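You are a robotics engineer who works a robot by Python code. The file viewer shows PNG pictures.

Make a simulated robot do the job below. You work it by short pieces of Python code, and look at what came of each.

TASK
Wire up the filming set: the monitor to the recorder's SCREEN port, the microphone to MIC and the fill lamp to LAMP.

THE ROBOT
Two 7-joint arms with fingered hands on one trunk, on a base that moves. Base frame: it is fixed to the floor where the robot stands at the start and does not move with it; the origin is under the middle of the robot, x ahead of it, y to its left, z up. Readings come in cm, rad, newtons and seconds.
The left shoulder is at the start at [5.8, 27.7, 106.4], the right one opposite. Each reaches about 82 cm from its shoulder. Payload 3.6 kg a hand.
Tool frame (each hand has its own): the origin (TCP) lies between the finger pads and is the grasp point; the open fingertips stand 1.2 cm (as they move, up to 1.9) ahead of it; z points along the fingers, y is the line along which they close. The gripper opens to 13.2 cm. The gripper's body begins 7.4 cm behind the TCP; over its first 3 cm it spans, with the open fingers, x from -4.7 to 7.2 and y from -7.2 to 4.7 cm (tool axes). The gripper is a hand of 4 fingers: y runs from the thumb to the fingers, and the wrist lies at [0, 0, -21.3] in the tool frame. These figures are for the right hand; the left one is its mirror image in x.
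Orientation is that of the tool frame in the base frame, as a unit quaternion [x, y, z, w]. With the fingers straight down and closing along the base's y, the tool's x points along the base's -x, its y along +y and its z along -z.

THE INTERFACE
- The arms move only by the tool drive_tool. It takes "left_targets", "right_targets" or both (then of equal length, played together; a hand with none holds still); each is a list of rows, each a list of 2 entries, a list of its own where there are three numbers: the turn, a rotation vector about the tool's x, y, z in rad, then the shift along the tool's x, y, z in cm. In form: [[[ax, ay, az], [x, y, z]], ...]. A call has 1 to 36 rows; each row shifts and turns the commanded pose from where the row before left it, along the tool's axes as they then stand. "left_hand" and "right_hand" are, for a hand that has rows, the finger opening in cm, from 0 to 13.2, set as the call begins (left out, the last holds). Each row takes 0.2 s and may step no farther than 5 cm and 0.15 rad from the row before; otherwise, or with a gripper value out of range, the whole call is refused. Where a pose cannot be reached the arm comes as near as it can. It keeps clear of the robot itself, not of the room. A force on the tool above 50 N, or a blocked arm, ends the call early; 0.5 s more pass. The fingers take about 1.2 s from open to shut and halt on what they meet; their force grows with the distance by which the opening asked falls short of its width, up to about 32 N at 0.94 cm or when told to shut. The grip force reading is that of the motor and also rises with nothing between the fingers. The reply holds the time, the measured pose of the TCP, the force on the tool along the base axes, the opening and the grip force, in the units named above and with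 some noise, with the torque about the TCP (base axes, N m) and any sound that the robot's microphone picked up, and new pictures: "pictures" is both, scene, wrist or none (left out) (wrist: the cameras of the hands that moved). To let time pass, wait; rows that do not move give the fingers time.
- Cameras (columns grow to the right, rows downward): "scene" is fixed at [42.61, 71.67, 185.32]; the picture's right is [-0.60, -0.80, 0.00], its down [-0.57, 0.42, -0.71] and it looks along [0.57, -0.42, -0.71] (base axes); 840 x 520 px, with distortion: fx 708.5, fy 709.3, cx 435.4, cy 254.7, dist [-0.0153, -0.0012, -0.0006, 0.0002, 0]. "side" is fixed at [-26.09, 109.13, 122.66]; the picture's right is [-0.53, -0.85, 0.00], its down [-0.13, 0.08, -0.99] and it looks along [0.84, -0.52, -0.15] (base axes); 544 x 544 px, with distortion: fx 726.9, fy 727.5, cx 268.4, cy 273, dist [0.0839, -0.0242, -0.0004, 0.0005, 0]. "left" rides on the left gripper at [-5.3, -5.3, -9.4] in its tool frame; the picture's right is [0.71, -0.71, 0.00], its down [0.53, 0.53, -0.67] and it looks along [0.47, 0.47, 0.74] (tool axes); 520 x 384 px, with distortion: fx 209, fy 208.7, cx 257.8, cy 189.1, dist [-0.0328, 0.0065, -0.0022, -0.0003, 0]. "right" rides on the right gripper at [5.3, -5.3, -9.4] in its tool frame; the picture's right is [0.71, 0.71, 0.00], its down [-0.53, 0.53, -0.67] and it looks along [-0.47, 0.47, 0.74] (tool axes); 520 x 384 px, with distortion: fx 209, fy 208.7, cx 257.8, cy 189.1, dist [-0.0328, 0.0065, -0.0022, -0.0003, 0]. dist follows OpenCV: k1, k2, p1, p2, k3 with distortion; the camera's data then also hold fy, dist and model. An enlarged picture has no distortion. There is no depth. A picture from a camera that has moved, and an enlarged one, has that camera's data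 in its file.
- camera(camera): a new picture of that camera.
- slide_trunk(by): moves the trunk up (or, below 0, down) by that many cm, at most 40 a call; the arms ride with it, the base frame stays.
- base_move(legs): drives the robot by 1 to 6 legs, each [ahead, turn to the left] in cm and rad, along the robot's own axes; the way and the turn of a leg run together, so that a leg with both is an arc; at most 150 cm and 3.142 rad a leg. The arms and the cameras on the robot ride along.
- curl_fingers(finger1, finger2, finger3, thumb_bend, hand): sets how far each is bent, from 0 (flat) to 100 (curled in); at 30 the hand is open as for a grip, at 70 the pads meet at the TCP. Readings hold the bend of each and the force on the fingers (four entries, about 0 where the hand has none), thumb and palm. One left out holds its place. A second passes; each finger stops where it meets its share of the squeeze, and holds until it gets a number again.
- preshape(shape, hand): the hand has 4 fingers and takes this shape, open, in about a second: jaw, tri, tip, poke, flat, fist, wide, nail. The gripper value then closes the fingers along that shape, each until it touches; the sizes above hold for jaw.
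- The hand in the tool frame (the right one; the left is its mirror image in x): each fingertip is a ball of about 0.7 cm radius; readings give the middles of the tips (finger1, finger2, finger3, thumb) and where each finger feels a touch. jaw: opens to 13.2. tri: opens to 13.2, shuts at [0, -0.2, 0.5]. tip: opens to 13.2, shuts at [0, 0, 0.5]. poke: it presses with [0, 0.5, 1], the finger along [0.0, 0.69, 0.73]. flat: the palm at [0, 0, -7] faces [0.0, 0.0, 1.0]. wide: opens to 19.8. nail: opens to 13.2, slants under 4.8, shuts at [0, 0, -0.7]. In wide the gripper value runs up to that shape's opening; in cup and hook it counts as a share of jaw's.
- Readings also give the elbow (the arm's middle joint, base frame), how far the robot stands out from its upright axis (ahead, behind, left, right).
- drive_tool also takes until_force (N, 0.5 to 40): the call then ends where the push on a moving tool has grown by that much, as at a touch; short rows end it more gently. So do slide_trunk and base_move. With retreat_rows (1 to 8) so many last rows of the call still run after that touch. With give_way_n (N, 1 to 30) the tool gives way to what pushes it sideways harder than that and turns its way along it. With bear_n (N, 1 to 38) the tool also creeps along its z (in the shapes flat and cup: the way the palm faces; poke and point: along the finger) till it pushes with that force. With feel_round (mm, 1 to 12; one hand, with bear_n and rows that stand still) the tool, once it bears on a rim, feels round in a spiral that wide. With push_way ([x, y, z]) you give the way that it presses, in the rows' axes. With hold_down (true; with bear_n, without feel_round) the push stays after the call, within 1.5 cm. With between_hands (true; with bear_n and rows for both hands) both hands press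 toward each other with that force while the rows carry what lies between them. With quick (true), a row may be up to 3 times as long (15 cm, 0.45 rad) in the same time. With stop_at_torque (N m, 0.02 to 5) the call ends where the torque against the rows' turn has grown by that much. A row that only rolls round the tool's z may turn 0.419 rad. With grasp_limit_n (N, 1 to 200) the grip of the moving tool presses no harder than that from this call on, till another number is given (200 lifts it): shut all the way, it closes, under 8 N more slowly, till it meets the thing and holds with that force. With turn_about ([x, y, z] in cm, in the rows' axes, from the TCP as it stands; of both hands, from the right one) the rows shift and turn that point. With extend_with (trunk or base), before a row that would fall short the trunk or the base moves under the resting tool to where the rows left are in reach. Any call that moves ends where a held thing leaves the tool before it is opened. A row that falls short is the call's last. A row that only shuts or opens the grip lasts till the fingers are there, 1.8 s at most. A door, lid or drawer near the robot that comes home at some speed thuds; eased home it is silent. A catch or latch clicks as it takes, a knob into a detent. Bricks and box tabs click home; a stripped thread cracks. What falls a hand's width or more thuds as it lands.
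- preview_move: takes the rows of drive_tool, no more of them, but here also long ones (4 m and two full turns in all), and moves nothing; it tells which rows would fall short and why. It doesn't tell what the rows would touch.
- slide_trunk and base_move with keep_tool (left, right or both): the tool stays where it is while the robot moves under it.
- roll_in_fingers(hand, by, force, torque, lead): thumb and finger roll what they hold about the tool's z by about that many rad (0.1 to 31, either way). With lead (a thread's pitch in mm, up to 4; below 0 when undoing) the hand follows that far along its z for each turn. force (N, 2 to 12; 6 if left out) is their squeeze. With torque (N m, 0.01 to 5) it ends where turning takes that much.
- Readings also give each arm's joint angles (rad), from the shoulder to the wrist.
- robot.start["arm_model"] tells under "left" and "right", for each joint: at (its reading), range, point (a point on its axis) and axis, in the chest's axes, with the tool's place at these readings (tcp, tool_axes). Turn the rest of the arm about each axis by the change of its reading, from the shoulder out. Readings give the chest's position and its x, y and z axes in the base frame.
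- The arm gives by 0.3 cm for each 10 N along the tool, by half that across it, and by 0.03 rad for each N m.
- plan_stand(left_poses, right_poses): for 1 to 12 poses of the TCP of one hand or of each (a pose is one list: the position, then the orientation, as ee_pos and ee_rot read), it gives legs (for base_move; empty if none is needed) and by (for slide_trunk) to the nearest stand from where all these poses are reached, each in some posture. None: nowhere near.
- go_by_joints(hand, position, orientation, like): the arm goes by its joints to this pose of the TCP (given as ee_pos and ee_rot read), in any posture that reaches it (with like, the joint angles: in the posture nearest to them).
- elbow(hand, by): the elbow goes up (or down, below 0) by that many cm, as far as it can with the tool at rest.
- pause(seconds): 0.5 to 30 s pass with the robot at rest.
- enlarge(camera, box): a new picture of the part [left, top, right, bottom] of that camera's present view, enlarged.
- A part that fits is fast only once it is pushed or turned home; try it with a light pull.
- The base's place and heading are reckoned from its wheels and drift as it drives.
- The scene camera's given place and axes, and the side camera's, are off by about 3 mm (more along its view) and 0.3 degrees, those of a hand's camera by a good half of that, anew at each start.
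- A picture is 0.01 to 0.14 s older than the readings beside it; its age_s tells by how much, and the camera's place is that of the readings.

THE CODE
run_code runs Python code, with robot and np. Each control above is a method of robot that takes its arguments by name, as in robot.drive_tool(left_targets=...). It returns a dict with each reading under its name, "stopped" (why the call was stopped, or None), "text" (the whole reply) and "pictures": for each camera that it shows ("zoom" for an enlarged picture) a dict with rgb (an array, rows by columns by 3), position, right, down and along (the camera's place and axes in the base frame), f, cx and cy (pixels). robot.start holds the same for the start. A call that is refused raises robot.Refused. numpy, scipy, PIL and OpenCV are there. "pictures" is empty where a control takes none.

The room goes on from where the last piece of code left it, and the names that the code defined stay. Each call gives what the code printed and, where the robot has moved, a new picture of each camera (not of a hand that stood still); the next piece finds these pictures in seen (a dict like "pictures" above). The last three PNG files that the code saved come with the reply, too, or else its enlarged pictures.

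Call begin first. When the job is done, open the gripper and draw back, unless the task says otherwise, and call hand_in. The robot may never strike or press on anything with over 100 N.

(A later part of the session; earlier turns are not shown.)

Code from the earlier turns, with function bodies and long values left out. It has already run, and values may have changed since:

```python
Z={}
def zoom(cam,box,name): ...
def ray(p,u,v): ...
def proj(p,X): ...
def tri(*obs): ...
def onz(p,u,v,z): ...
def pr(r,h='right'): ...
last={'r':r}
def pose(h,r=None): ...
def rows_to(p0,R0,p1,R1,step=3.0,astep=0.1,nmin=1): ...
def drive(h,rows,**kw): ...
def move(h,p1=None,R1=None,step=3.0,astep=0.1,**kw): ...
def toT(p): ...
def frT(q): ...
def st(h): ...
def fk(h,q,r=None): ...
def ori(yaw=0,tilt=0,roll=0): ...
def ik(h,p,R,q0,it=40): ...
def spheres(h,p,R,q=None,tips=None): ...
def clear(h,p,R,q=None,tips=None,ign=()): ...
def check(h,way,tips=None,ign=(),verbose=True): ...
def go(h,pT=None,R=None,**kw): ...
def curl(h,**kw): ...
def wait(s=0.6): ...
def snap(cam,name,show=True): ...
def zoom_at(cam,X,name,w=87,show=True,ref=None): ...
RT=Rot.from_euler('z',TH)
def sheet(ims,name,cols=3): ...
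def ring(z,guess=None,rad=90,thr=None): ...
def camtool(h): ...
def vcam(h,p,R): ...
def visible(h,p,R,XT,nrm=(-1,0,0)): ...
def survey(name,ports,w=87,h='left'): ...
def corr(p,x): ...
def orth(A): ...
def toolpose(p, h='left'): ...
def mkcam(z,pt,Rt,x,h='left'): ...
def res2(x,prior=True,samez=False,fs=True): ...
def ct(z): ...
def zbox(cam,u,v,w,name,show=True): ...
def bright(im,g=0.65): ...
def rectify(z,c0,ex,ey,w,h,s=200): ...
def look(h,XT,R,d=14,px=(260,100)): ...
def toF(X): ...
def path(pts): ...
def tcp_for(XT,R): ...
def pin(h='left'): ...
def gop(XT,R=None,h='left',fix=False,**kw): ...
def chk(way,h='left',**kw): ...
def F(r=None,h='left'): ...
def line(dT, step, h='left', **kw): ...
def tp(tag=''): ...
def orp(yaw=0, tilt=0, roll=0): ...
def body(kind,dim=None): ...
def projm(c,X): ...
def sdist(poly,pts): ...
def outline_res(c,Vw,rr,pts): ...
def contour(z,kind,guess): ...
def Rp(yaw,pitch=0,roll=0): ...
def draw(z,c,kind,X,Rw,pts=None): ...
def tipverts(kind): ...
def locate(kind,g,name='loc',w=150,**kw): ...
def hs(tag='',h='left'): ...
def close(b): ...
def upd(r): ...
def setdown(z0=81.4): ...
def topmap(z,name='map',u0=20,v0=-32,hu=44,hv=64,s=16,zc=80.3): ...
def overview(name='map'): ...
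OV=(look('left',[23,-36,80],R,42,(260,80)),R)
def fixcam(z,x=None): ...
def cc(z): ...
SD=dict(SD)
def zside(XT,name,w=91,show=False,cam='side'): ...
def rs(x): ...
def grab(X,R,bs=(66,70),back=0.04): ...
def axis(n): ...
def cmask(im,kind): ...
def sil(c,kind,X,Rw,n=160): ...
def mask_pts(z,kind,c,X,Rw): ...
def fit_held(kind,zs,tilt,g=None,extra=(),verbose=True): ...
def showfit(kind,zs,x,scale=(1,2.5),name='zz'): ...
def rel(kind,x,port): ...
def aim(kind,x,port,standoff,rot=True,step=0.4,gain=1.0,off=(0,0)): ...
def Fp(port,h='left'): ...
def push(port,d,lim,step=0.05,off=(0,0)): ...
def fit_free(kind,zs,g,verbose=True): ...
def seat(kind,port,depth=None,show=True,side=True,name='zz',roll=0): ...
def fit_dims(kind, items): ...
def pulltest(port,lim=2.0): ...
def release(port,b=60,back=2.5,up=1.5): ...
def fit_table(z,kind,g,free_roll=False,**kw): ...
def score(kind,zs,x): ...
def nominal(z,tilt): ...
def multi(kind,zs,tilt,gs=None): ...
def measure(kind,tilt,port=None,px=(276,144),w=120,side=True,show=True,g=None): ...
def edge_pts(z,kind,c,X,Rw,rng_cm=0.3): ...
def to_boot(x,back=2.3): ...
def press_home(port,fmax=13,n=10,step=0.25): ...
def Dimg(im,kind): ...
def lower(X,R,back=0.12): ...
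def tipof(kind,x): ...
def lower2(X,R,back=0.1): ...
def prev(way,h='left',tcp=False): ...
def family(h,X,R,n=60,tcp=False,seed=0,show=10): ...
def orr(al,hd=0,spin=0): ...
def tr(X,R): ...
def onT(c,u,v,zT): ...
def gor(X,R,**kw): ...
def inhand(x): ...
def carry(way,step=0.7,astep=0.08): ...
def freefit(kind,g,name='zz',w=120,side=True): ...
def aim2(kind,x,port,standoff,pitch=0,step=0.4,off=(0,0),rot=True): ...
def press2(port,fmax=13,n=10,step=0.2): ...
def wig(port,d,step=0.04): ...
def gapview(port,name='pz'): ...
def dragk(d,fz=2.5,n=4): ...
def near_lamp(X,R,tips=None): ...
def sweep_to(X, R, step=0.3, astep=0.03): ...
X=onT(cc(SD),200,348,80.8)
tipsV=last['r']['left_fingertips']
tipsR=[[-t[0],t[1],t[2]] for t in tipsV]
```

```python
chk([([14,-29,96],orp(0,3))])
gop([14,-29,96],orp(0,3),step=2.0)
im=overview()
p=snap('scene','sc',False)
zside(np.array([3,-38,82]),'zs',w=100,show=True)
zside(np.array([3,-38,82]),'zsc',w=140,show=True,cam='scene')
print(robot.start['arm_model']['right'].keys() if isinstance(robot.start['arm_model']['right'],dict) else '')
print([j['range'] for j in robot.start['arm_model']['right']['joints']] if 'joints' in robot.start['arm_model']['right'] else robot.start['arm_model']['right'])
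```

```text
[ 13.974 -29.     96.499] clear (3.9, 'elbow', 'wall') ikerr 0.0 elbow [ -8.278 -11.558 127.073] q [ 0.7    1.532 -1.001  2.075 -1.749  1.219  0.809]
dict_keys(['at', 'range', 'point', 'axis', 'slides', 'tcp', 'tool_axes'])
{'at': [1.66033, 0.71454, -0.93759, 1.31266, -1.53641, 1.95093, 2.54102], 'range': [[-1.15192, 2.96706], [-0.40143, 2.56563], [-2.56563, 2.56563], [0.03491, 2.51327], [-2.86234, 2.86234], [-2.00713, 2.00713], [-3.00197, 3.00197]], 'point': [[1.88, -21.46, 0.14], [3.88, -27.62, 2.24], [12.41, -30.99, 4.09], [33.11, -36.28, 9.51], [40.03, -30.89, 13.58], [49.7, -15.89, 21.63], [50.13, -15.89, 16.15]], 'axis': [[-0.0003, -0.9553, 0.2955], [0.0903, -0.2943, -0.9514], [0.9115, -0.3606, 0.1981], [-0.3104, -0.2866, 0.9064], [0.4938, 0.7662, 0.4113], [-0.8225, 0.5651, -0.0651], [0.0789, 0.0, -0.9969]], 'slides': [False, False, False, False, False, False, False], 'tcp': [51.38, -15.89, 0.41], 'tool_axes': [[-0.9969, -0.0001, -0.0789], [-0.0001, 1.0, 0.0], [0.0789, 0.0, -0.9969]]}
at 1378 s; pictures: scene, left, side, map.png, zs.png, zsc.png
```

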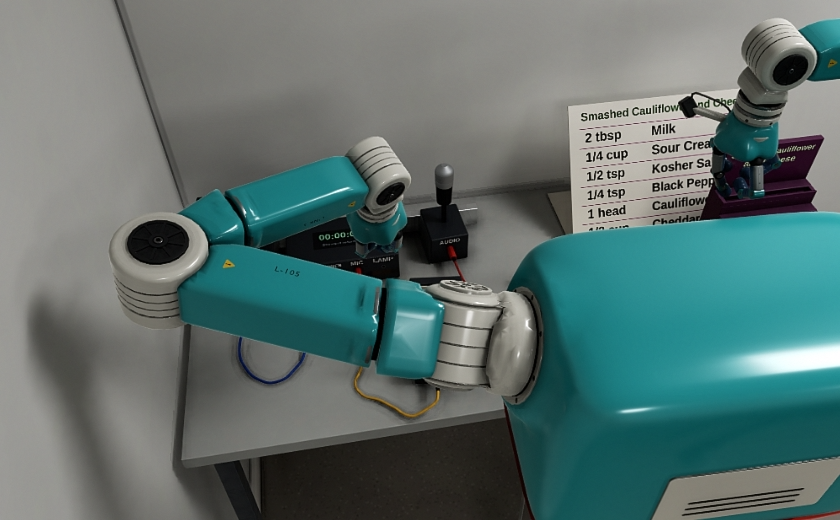

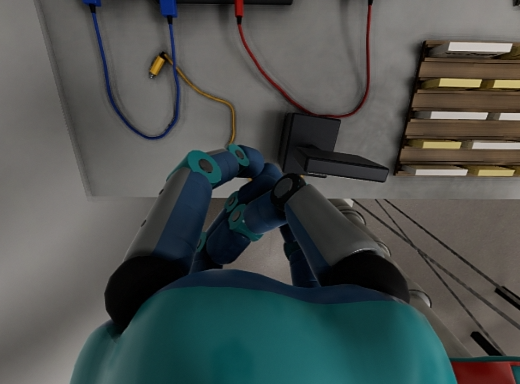

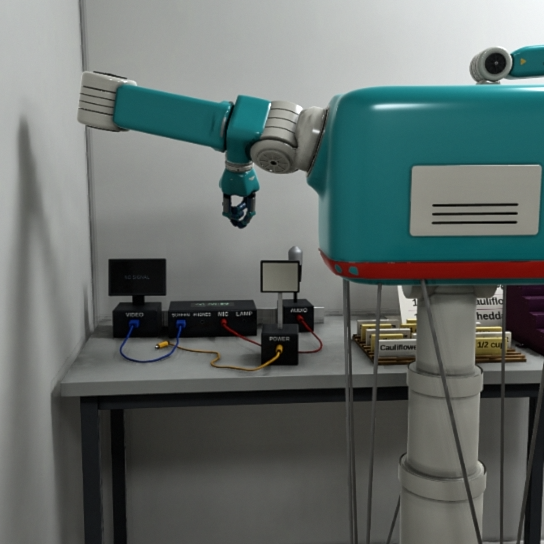

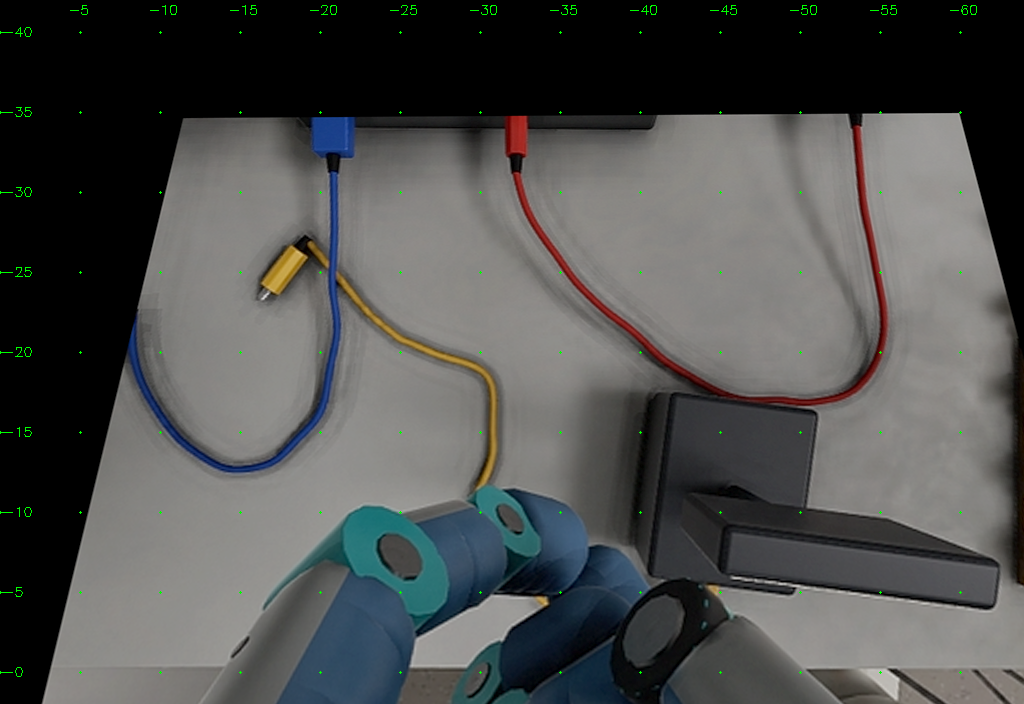

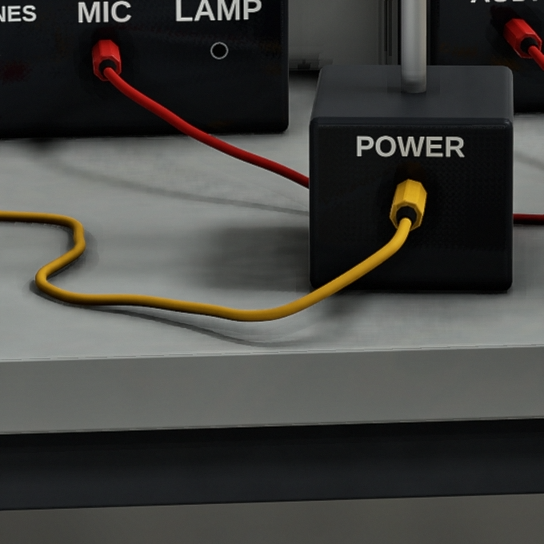

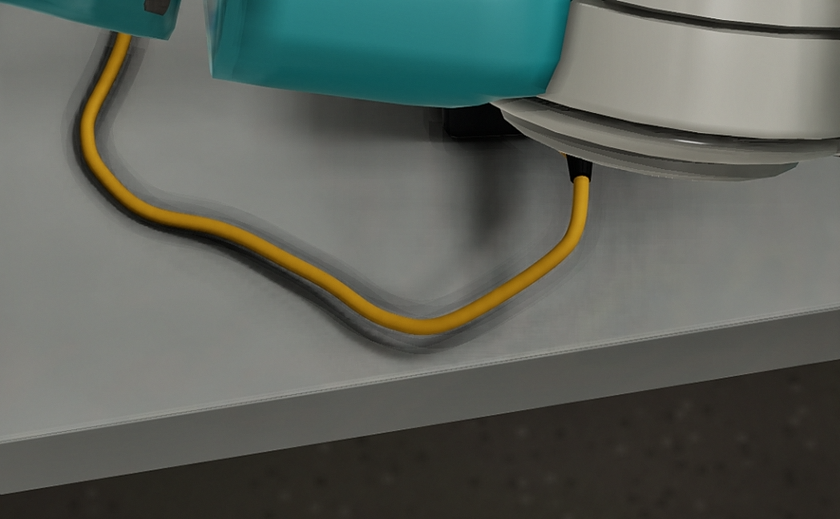

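```python
for a,b in [((255,317),(420,327)),((330,287),(505,292)),((398,240),(575,235)),((160,303),(290,265)),((42,280),(90,150))]:
    X,e=tri((cc(Z['zs']),*a),(cc(Z['zsc']),*b)); print(toT(X),e)
# right-hand shape: choose the low finger
FD={'f1':(1,0),'f2':(0,1),'f3':(-1,0),'th':(0,-1)}
def hooktips(f,rad=7.3,z=0.5):
    T=[]
    for n in ['f1','f2','f3','th']:
        d=np.array(FD[n]+(0,),float)
        T.append(list(d*rad+[0,0,z]) if n==f else list(d*1.9+[0,0,-2.7]))
    return T
def hookpose(X,R,tip): return toT(frT(X)-R.apply(tip))
for f,spin in [('f2',0),('f1',90),('f3',-90)]:
  for hd in (-20,-40):
    R=orr(45,hd,spin); T=hooktips(f); tip=np.array(T[['f1','f2','f3','th'].index(f)])
    print('==',f,spin,hd,'tipdir',RT.inv().apply(R.apply(tip)))
    Rm=orr(25,hd-10,spin/2)
    way=[(np.array([3,-70,108.]),Rm)]+[(hookpose(X,R,tip),R) for X in([-4,-45,90],[3.3,-38.3,85],[3.3,-38.3,80.9],[-9,-38,79])]
    check('right',way,tips=T,ign=('table',))
```

```text
[  1.431 -37.482  80.8  ] [0.32, 0.32]
[  1.461 -40.139  81.871] [0.14, 0.14]
[  1.923 -42.503  83.487] [0.12, 0.12]
[  4.241 -34.074  80.635] [0.35, 0.35]
[  9.521 -29.211  80.195] [0.1, 0.1]
== f2 0 -20 tipdir [-1.645 -4.518 -5.515]
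[  3. -70. 108.] clear (17.8, 'tip1', 'board') ikerr 0.0 elbow [   7.708 -104.087  135.144] q [ 1.722  0.635 -1.495  2.38  -1.935  1.068  1.123]
[ -2.355 -40.482  95.515] clear (7.2, 'cam', 'lamph') ikerr 0.0 elbow [  3.159 -79.931 119.722] q [ 1.481 -0.292 -1.662  1.506 -2.584  0.858  1.253]
[  4.945 -33.782  90.515] clear (-1.2, 'cam', 'lamph') ikerr 10.17 elbow [  0.154 -78.457 115.337] q [ 1.305 -0.401 -1.617  0.822 -2.34   0.569  0.709]
[  4.945 -33.782  86.415] clear (-1.2, 'cam', 'lamph') ikerr 14.37 elbow [ -1.502 -79.577 111.41 ] q [ 1.117 -0.401 -1.592  0.689 -2.424  0.527  0.569]
[ -7.355 -33.482  84.515] clear (0.6, 'cam', 'lamph') ikerr 15.52 elbow [ -6.159 -81.205 105.348] q [ 0.803 -0.401 -1.697  0.954 -2.862  0.776  0.848]
== f2 0 -40 tipdir [-3.091 -3.683 -5.515]
[  3. -70. 108.] clear (18.5, 'tip1', 'board') ikerr 0.0 elbow [   7.934 -100.326  137.076] q [ 1.814  0.537 -1.531  2.389 -1.981  1.193  1.598]
[ -0.909 -41.317  95.515] clear (7.7, 'cam', 'lamph') ikerr 0.03 elbow [  1.164 -76.095 123.225] q [ 1.665 -0.401 -1.721  1.462 -2.548  1.06   1.709]
[  6.391 -34.617  90.515] clear (-1.0, 'cam', 'lamph') ikerr 14.58 elbow [ -0.278 -78.814 114.097] q [ 1.244 -0.401 -1.582  0.839 -2.668  0.847  1.155]
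[  6.391 -34.617  86.415] clear (-1.0, 'cam', 'lamph') ikerr 18.15 elbow [ -2.108 -79.87  110.35 ] q [ 1.064 -0.401 -1.586  0.719 -2.799  0.782  1.091]
[ -5.909 -34.317  84.515] clear (1.0, 'cam', 'lamph') ikerr 22.03 elbow [ -3.925 -80.687 107.665] q [ 0.957 -0.401 -1.85   0.967 -2.862  1.035  1.415]
== f1 90 -20 tipdir [-1.645 -4.518 -5.515]
[  3. -70. 108.] clear (17.7, 'tip0', 'board') ikerr 0.01 elbow [   7.472 -103.746  136.449] q [ 1.768  0.638 -1.536  2.38  -1.934  1.022  1.929]
[ -2.355 -40.482  95.515] clear (7.7, 'kn3', 'lamph') ikerr 0.0 elbow [  2.368 -81.381 115.515] q [ 1.301 -0.284 -1.578  1.506 -2.628  0.947  2.634]
[  4.945 -33.782  90.515] clear (1.5, 'cam', 'lamph') ikerr 10.14 elbow [ -0.052 -78.635 114.718] q [ 1.272 -0.401 -1.585  0.822 -2.366  0.588  2.246]
[  4.945 -33.782  86.415] clear (0.3, 'cam', 'lampb') ikerr 14.37 elbow [ -1.533 -79.592 111.354] q [ 1.114 -0.401 -1.589  0.689 -2.428  0.529  2.136]
[ -7.355 -33.482  84.515] clear (0.6, 'cam', 'lampb') ikerr 15.52 elbow [ -6.159 -81.206 105.348] q [ 0.803 -0.401 -1.697  0.954 -2.862  0.776  2.42 ]
== f1 90 -40 tipdir [-3.091 -3.683 -5.515]
[  3. -70. 108.] clear (17.9, 'tip0', 'board') ikerr 0.0 elbow [   7.797 -100.167  137.619] q [ 1.833  0.538 -1.546  2.389 -1.979  1.174  2.392]
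[ -0.909 -41.317  95.515] clear (7.9, 'tip0', 'yplug2') ikerr 0.02 elbow [  0.915 -78.787 116.277] q [ 1.344 -0.377 -1.607  1.464 -2.713  1.202  3.002]
[  6.391 -34.617  90.515] clear (2.5, 'kn3', 'lamph') ikerr 14.58 elbow [ -0.352 -78.869 113.904] q [ 1.234 -0.401 -1.574  0.839 -2.677  0.85   2.717]
[  6.391 -34.617  86.415] clear (1.2, 'kn3', 'lampb') ikerr 18.16 elbow [ -2.117 -79.874 110.335] q [ 1.063 -0.401 -1.585  0.719 -2.8    0.782  2.661]
[ -5.909 -34.317  84.515] clear (1.1, 'kn3', 'lampb') ikerr 22.04 elbow [ -3.927 -80.688 107.663] q [ 0.957 -0.401 -1.851  0.967 -2.862  1.035  2.986]
== f3 -90 -20 tipdir [-1.645 -4.518 -5.515]
[  3. -70. 108.] clear (20.1, 'tip2', 'board') ikerr 0.0 elbow [   7.86  -104.312  134.134] q [ 1.687  0.632 -1.465  2.379 -1.937  1.103  0.323]
[ -2.355 -40.482  95.515] clear (7.9, 'tip2', 'yplug2') ikerr 0.0 elbow [  2.847 -77.899 124.312] q [ 1.683 -0.317 -1.752  1.504 -2.559  0.753 -0.093]
[  4.945 -33.782  90.515] clear (2.7, 'tip2', 'yplug2') ikerr 10.23 elbow [  0.301 -78.321 115.815] q [ 1.329 -0.401 -1.641  0.822 -2.321  0.555 -0.836]
[  4.945 -33.782  86.415] clear (1.9, 'kn2', 'yplug2') ikerr 14.38 elbow [ -1.48  -79.565 111.451] q [ 1.12  -0.401 -1.595  0.689 -2.422  0.526 -0.999]
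[ -7.355 -33.482  84.515] clear (2.3, 'kn1', 'lampb') ikerr 15.53 elbow [ -6.159 -81.205 105.348] q [ 0.803 -0.401 -1.697  0.954 -2.862  0.776 -0.722]
== f3 -90 -40 tipdir [-3.091 -3.683 -5.515]
[  3. -70. 108.] clear (20.1, 'tip2', 'board') ikerr 0.0 elbow [   8.097 -100.511  136.384] q [ 1.79   0.536 -1.512  2.389 -1.983  1.217  0.801]
[ -0.909 -41.317  95.515] clear (7.9, 'tip2', 'yplug2') ikerr 1.43 elbow [  0.81  -75.178 126.179] q [ 1.8   -0.401 -1.766  1.461 -2.489  0.989  0.253]
[  6.391 -34.617  90.515] clear (2.5, 'kn1', 'lamph') ikerr 14.59 elbow [ -0.26  -78.801 114.143] q [ 1.246 -0.401 -1.584  0.838 -2.666  0.846 -0.414]
[  6.391 -34.617  86.415] clear (1.2, 'kn1', 'lampb') ikerr 18.16 elbow [ -2.104 -79.869 110.356] q [ 1.065 -0.401 -1.586  0.719 -2.799  0.782 -0.48 ]
[ -5.909 -34.317  84.515] clear (1.1, 'kn1', 'lampb') ikerr 22.04 elbow [ -3.925 -80.687 107.665] q [ 0.957 -0.401 -1.85   0.967 -2.862  1.035 -0.156]
at 1378 s; pictures: none, as the robot has not moved
```

```python
R_=orp(50,3)
chk([([20,-25,100],R_),([21.7,-23.8,85],R_),([21.7,-23.8,80.8],R_),([19,-32,80.8],orp(35,3))],ign=('table',))
gop([20,-25,100],R_,step=2.0); gop([21.5,-24.2,85],R_,step=1.5); wait(0.5); hs()
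p=snap('left','lf',False)
z=zbox('left',260,100,300,'lz',False)
im=topmap(z,'map',u0=22,v0=-24,hu=20,hv=24,s=36)
```

```text
[ 19.983 -25.02  100.499] clear (4.4, 'elbow', 'wall') ikerr 0.0 elbow [ -5.925 -12.617 127.001] q [ 0.825  1.473 -0.954  1.81  -1.647  1.385  1.469]
[ 21.683 -23.82   85.499] clear (1.9, 'tip2', 'bcord') ikerr 0.0 elbow [ -3.522 -15.091 118.855] q [ 0.688  1.217 -1.072  1.5   -1.833  1.148  1.377]
[ 21.683 -23.82   81.299] clear (-0.1, 'kn3', 'bcord') ikerr 0.0 elbow [ -3.032 -16.29  116.403] q [ 0.657  1.135 -1.098  1.392 -1.869  1.082  1.347]
[ 18.979 -32.015  81.299] clear (0.9, 'kn3', 'bcord') ikerr 0.0 elbow [ -2.404 -17.007 115.752] q [ 0.674  1.101 -1.159  1.633 -2.008  1.123  1.393]
 pin [ 21.524 -24.276  85.111] F [-0.1  0.5 -0.1] bend [71.0, 86.0, 71.0, 100.0] tips [-0.53, -0.04, 0.44] [0.51, -0.02, 0.35] ff [0.0, 0.0, 0.0, 0.1, 0.1, 0.0] touch None
at 1385 s; pictures: scene, left, side, map.png
```

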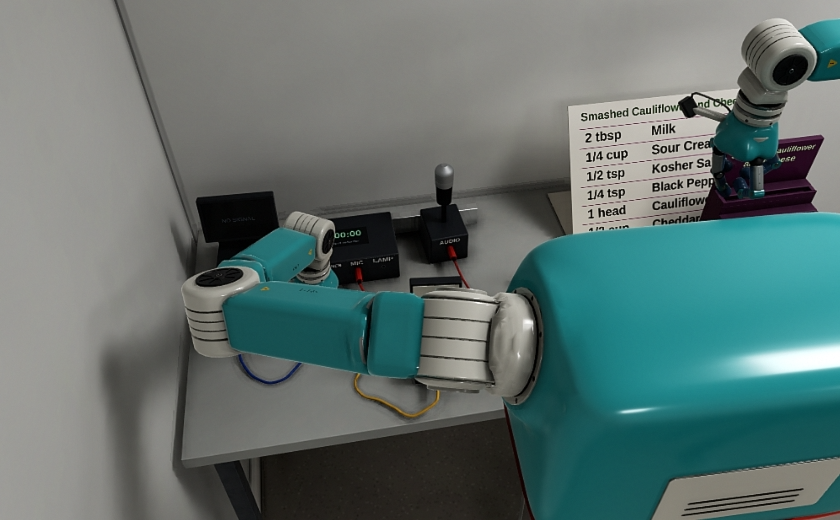

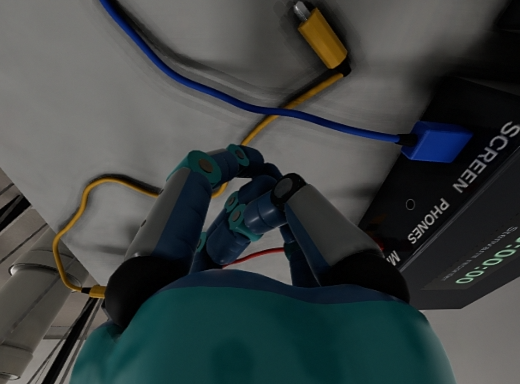

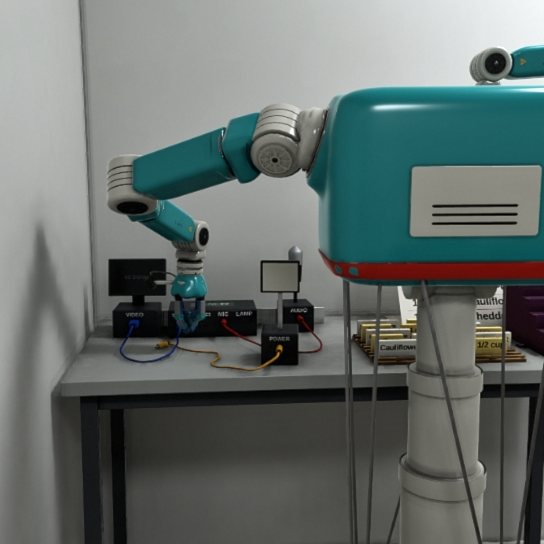

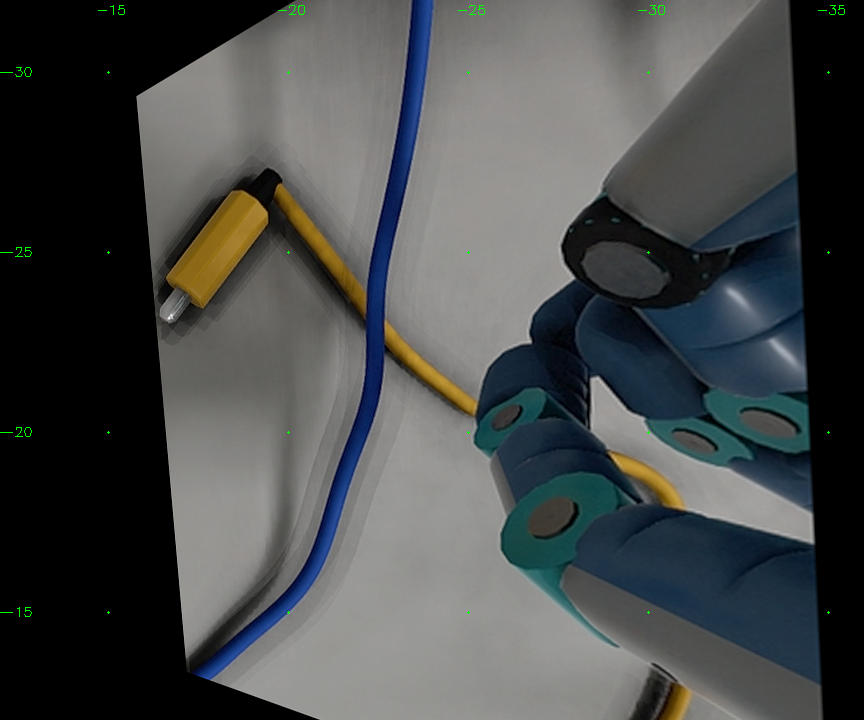

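```python
R_=orp(55,3)
gop([21.1,-24.4,81.8],R_,step=0.6); wait(0.5); hs()
r=line([0,0,-1.3],0.05,until_force=2); wait(0.5); hs('touch')
dragk([-1.0,-6.5,0],fz=2.3,n=7)
zside(np.array([20,-28,81]),'zs',w=150,show=True)
```

```text
pin [ 21.142 -24.491  81.721] F [ 0.2  0.1 -0.2] bend [71.0, 86.0, 71.0, 100.0] tips [-0.53, -0.04, 0.44] [0.51, -0.02, 0.35] ff [0.0, 0.0, 0.1, 0.0, 0.0, 0.1] touch None
STOPPED: stopped in row 21 (left hand): the force on the tool changed by as much as was asked; the comma
touch pin [ 21.18  -24.348  81.011] F [ 0.3 -0.2  0.8] bend [71.0, 86.0, 72.0, 100.0] tips [-0.53, -0.04, 0.44] [0.42, 0.01, 0.34] ff [0.1, 0.0, 0.1, 0.1, 0.0, 0.1] touch None
0 pin [ 20.963 -25.296  80.721] F [ 0.  -0.3  0.6] bend [71.0, 86.0, 72.0, 100.0] tips [-0.53, -0.04, 0.44] [0.42, 0.01, 0.34] ff [0.0, 0.0, 0.1, 0.0, 0.1, 0.1] touch None
1 pin [ 20.882 -26.093  80.721] F [1.  0.9 2.8] bend [71.0, 86.0, 72.0, 100.0] tips [-0.53, -0.04, 0.44] [0.42, 0.01, 0.34] ff [0.0, 0.0, 0.1, 0.0, 0.1, 0.1] touch None
2 pin [ 20.705 -27.008  80.651] F [-0.3  1.3  2.9] bend [71.0, 86.0, 72.0, 100.0] tips [-0.53, -0.04, 0.44] [0.28, -0.03, 0.34] ff [0.0, 0.0, 0.0, 0.0, 0.1, 0.1] touch None
3 pin [ 20.497 -27.95   80.791] F [0.2 2.1 2.9] bend [71.0, 86.0, 72.0, 100.0] tips [-0.53, -0.04, 0.44] [0.28, -0.03, 0.34] ff [0.0, 0.0, 0.1, 0.0, 0.1, 0.0] touch None
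4 pin [ 20.287 -28.826  80.731] F [-0.2  0.4  1.3] bend [71.0, 86.0, 72.0, 100.0] tips [-0.53, -0.04, 0.44] [0.47, 0.04, 0.25] ff [0.0, 0.0, 0.0, 0.0, 0.1, 0.0] touch None
5 pin [ 20.13  -29.867  80.771] F [-0.  1.  2.] bend [71.0, 86.0, 72.0, 100.0] tips [-0.53, -0.04, 0.44] [0.47, 0.04, 0.25] ff [0.0, 0.0, 0.0, 0.0, 0.0, 0.0] touch None
6 pin [ 19.856 -30.663  80.821] F [0.7 0.8 2.3] bend [71.0, 86.0, 72.0, 100.0] tips [-0.53, -0.04, 0.44] [0.47, 0.04, 0.25] ff [0.1, 0.0, 0.0, 0.0, 0.0, 0.0] touch None
at 1405 s; pictures: scene, left, side, zs.png
```

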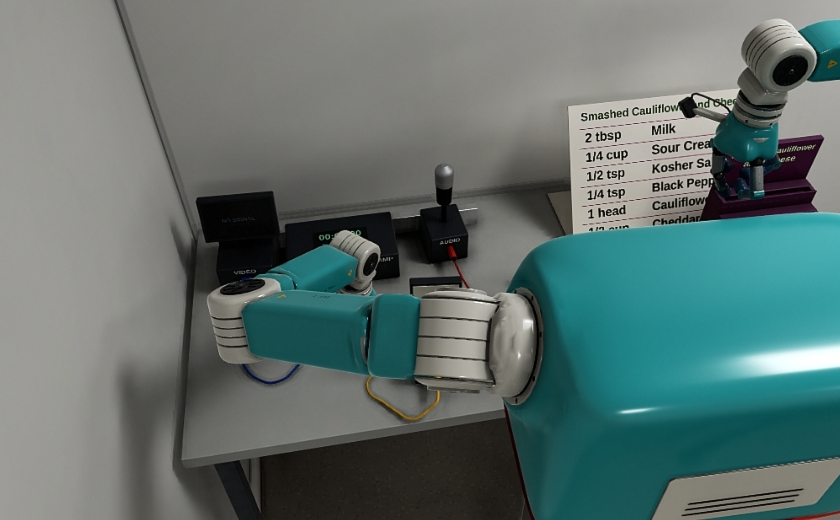

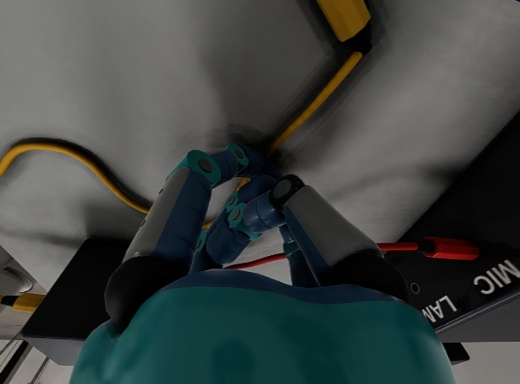

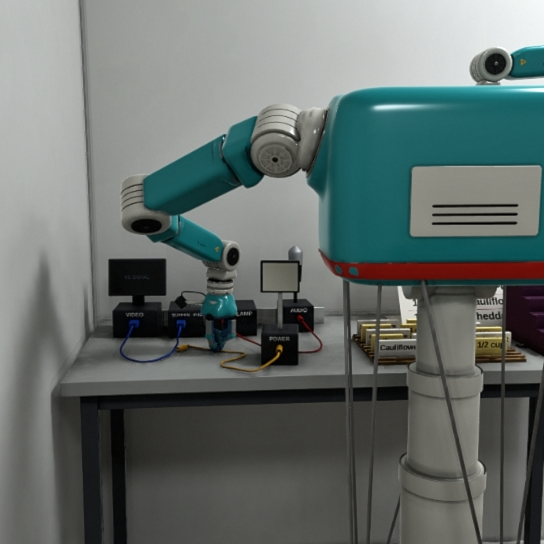

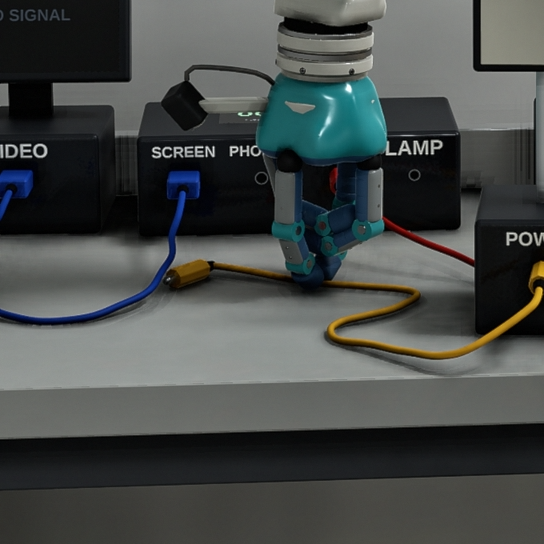

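```python
dragk([2.3,-2.6,0],fz=2.3,n=4)
a=zside(np.array([20,-28,81]),'zs',w=150)['rgb']
wait(10)
line([0,0,0.5],0.02); wait(1.0); hs('rel')
b=zside(np.array([20,-28,81]),'zs',w=150)['rgb']
line([0,0,1.0],0.05); wait(1.0)
c=zside(np.array([20,-28,81]),'zs',w=150)['rgb']
sheet([a[140:420],b[140:420],c[140:420]],'seq')
```

```text
0 pin [ 20.564 -31.523  80.741] F [-1.1  0.7  2.3] bend [71.0, 86.0, 72.0, 100.0] tips [-0.53, -0.04, 0.44] [0.47, 0.04, 0.25] ff [0.1, 0.0, 0.1, 0.0, 0.0, 0.1] touch None
1 pin [ 21.171 -31.974  80.671] F [-0.8  1.   2.5] bend [71.0, 86.0, 72.0, 100.0] tips [-0.53, -0.04, 0.44] [0.33, 0.01, 0.29] ff [0.0, 0.1, 0.0, 0.1, 0.0, 0.0] touch None
2 pin [ 21.78  -32.603  80.831] F [-0.9  0.5  2.4] bend [71.0, 86.0, 72.0, 100.0] tips [-0.53, -0.04, 0.44] [0.33, 0.01, 0.29] ff [0.0, 0.0, 0.0, 0.0, 0.0, 0.0] touch None
3 pin [ 22.163 -33.317  80.751] F [-1.3  1.5  2.6] bend [71.0, 86.0, 72.0, 100.0] tips [-0.53, -0.04, 0.44] [0.33, 0.01, 0.29] ff [0.1, 0.0, 0.1, 0.0, 0.0, 0.1] touch None
rel pin [ 22.392 -33.368  81.171] F [-0.2  0.   0. ] bend [71.0, 86.0, 72.0, 100.0] tips [-0.53, -0.04, 0.44] [0.35, 0.02, 0.34] ff [0.0, 0.0, 0.1, 0.0, 0.0, 0.0] touch None
at 1434 s; pictures: scene, left, side, seq.png
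```

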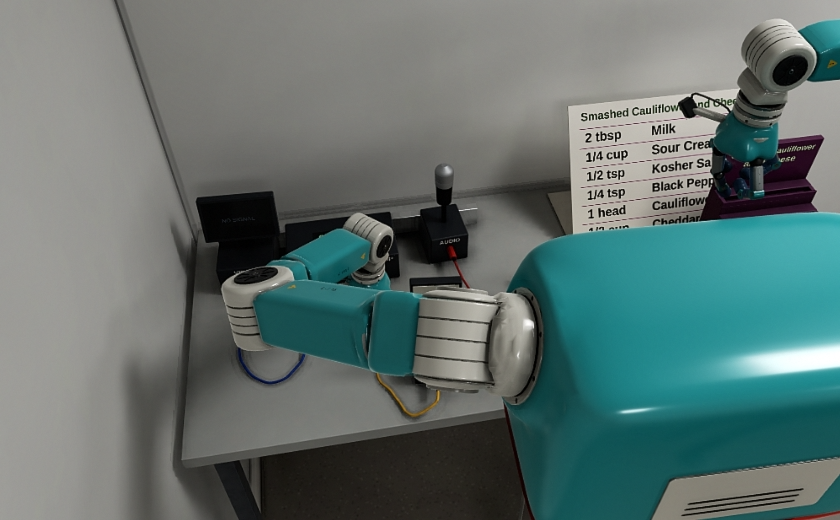

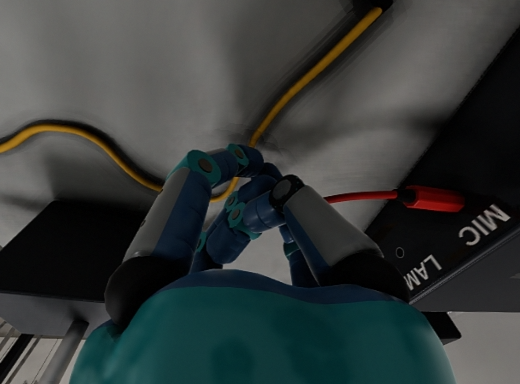

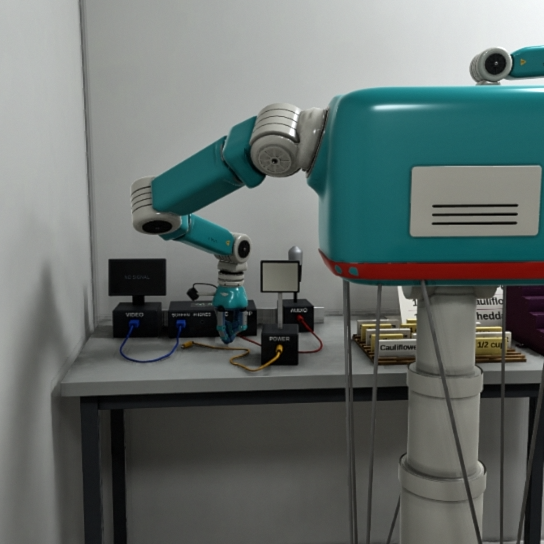

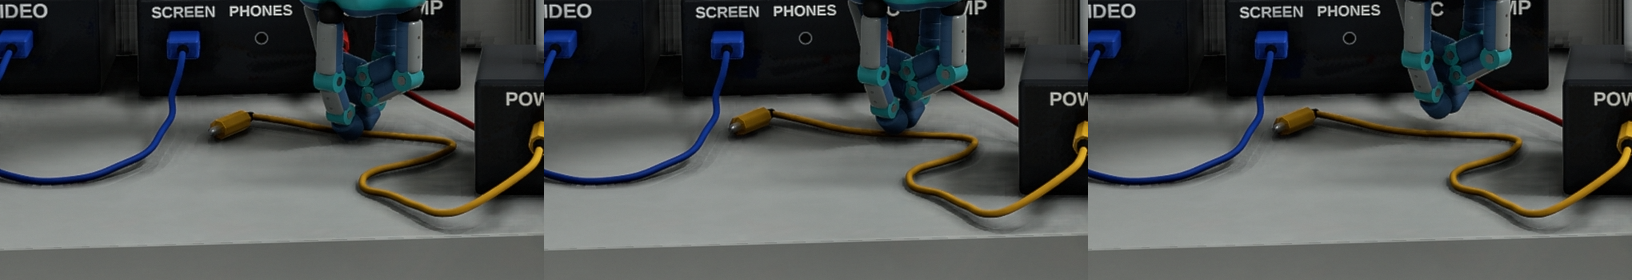

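```python
line([0,0,4],0.6)
R_=orp(45,0)
chk([([21,-30,90],R_)])
gop([21,-30,90],R_,step=1.5); wait(0.5)
p=snap('left','lf',False)
z=zbox('left',270,90,320,'lz',False)
im=topmap(z,'map',u0=24,v0=-28,hu=22,hv=26,s=34)
zside(np.array([25,-25,81]),'zs',w=70,show=True)
```

```text
[ 21.  -30.   90.5] clear (5.4, 'tip2', 'rcord') ikerr 0.0 elbow [ -2.501 -15.195 119.936] q [ 0.754  1.224 -1.016  1.687 -1.798  1.307  1.45 ]
at 1437 s; pictures: scene, left, side, map.png, zs.png
```

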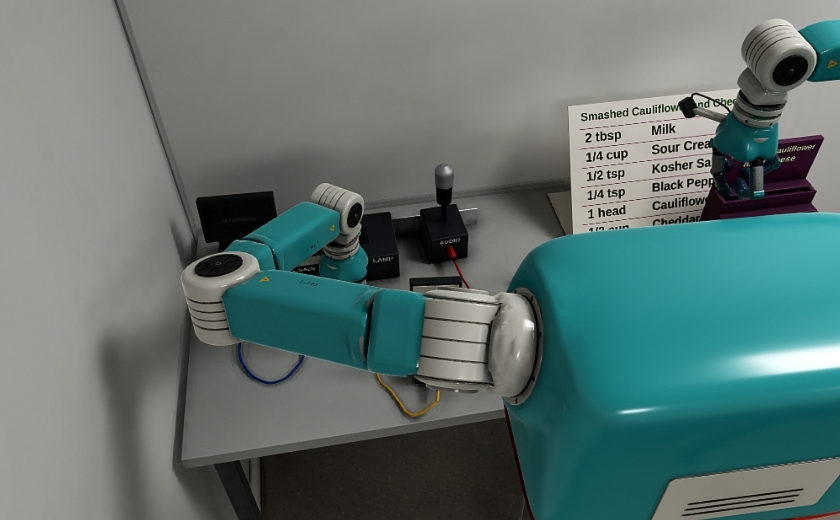

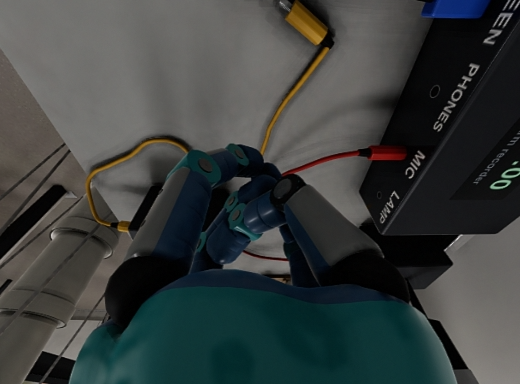

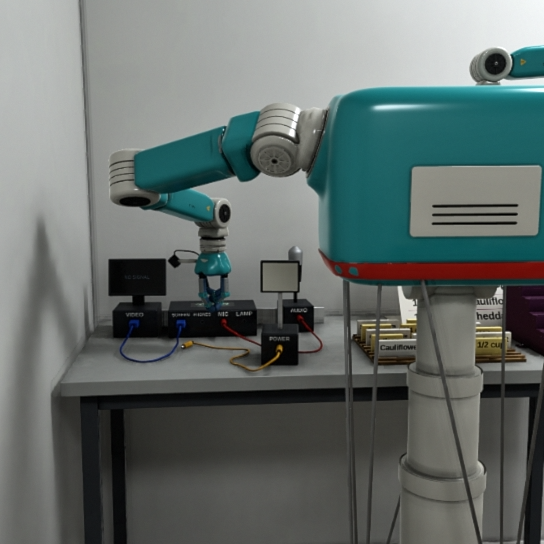

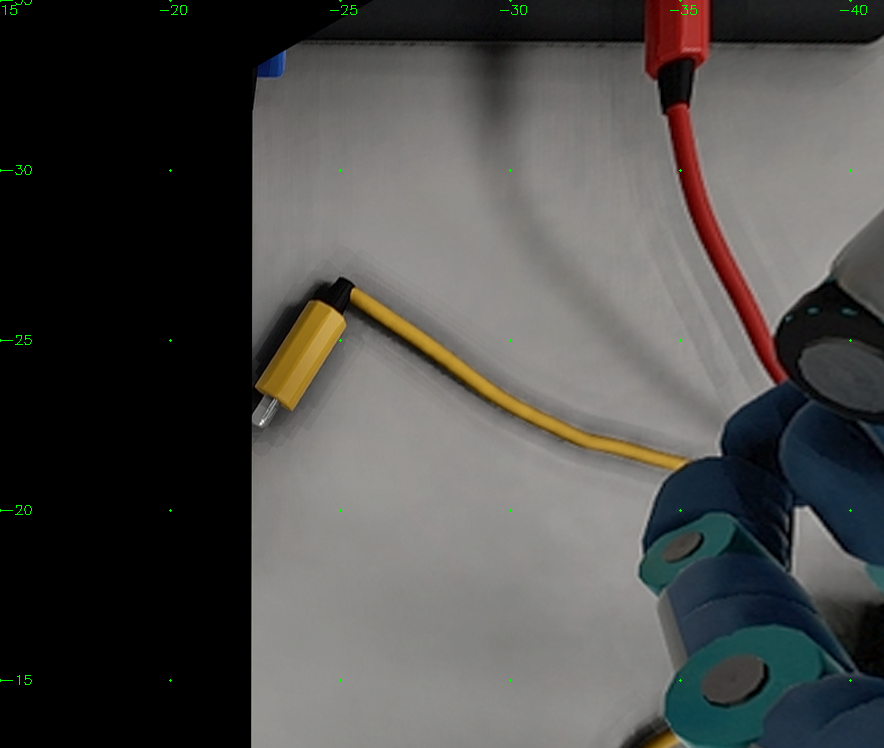

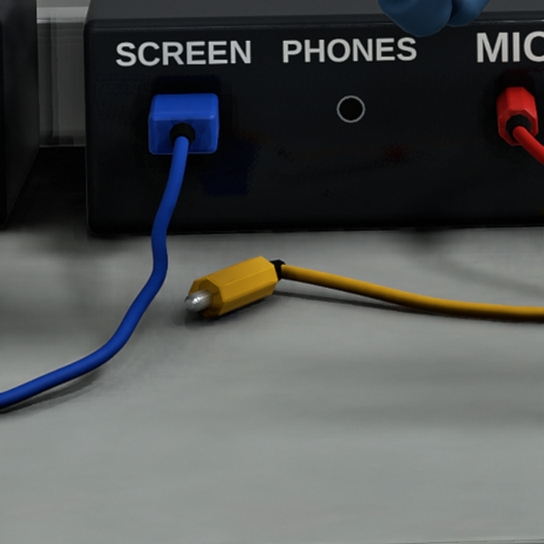

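```python
way=[([23,-28,90],orp(90,8)),([25.5,-26,88],orp(125,12))]
chk(way)
for X,R in way: gop(X,R,step=1.5)
wait(0.5); st('left')
x_=freefit('y',np.array([24.6,-23.85,80.7,146,-4,0.]),w=100)
for yaw in (130,138,146):
    print(yaw); chk([([24.6,-26,84],orp(yaw,15)),([24.6,-26,80.9],orp(yaw,15))],ign=('table',))
```

```text
[ 23.    -28.07   90.495] clear (7.2, 'tip2', 'rcord') ikerr 0.0 elbow [ -1.008 -16.572 118.825] q [ 0.781  1.151 -1.001  1.603 -1.927  1.426  2.235]
[ 25.56  -26.085  88.489] clear (4.4, 'tip2', 'bcord') ikerr 0.0 elbow [  1.879 -19.916 116.717] q [ 0.832  0.998 -0.989  1.28  -1.93   1.522  2.654]
left T [ 25.576 -26.066  88.56 ] elbow [  1.734 -19.64  116.94 ] F [-0.057  0.759 -0.5  ] q [ 0.834  1.016 -1.     1.299 -1.92   1.508  2.663]
plug [ 24.493 -23.828  80.631 147.502   0.319  18.913   0.002  -0.064   0.032] [160, 145]
plug [ 24.49  -23.828  80.632 147.506   0.326  18.974   0.004  -0.064   0.034] [160, 145]
pin rel plug [-2.03   3.542  6.568]
130
[ 24.683 -26.099  84.483] clear (2.3, 'mid2', 'bcord') ikerr 0.0 elbow [  2.426 -21.506 114.801] q [ 0.818  0.923 -1.041  1.175 -1.96   1.492  2.723]
[ 24.683 -26.099  81.383] clear (1.0, 'kn2', 'bcord') ikerr 0.0 elbow [  2.653 -22.808 113.267] q [ 0.8    0.862 -1.059  1.077 -1.984  1.431  2.691]
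138
[ 24.696 -26.087  84.483] clear (2.1, 'mid2', 'bcord') ikerr 0.0 elbow [  2.633 -21.856 114.617] q [ 0.819  0.908 -1.021  1.131 -1.938  1.509  2.821]
[ 24.696 -26.087  81.383] clear (0.6, 'kn2', 'bcord') ikerr 0.0 elbow [  2.888 -23.217 113.108] q [ 0.803  0.846 -1.039  1.029 -1.961  1.447  2.785]
146
[ 24.707 -26.072  84.483] clear (1.9, 'mid2', 'bcord') ikerr 0.0 elbow [  2.797 -22.155 114.449] q [ 0.82   0.895 -1.001  1.089 -1.917  1.522  2.919]
[ 24.707 -26.072  81.383] clear (0.2, 'kn2', 'bcord') ikerr 0.0 elbow [  3.083 -23.576 112.968] q [ 0.806  0.832 -1.018  0.983 -1.938  1.46   2.879]
at 1442 s; pictures: scene, left, side, zz.png
```

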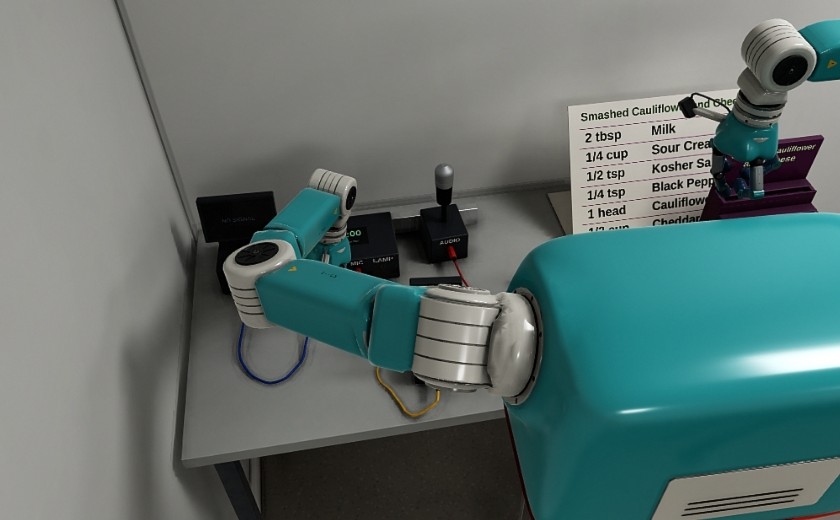

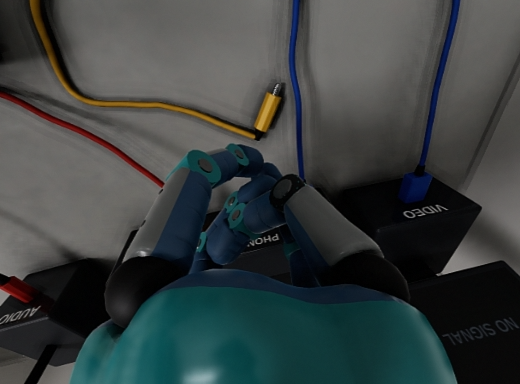

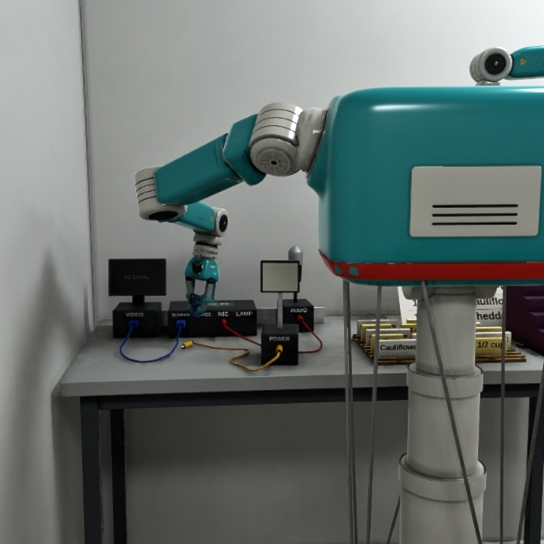

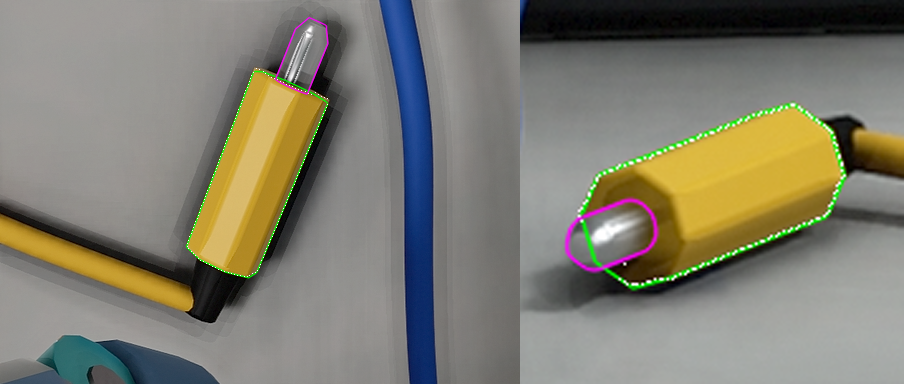

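```python
R_=orp(58,0)
chk([([23.3,-29.5,85],R_),([23.3,-29.7,80.8],R_),([18.8,-33.6,80.8],R_)],ign=('table',))
gop([23.3,-29.5,86],R_,step=1.2); gop([23.2,-29.7,83.5],R_,step=1.0); wait(0.5)
p=snap('left','lf',False)
z=zbox('left',270,100,260,'lz',False)
im=topmap(z,'map',u0=24,v0=-29,hu=14,hv=16,s=50,zc=80.3)
```

```text
[ 23.3 -29.5  85.5] clear (2.9, 'mid2', 'rcord') ikerr 0.0 elbow [ -0.981 -17.322 116.795] q [ 0.741  1.097 -1.046  1.477 -1.843  1.244  1.581]
[ 23.3 -29.7  81.3] clear (0.0, 'kn2', 'rcord') ikerr 0.0 elbow [ -0.663 -18.672 114.512] q [ 0.71   1.018 -1.074  1.371 -1.882  1.175  1.549]
[ 18.8 -33.6  81.3] clear (1.6, 'kn2', 'rcord') ikerr 0.0 elbow [ -2.163 -17.527 114.432] q [ 0.658  1.059 -1.097  1.619 -1.976  1.188  1.768]
at 1447 s; pictures: scene, left, side, map.png
```

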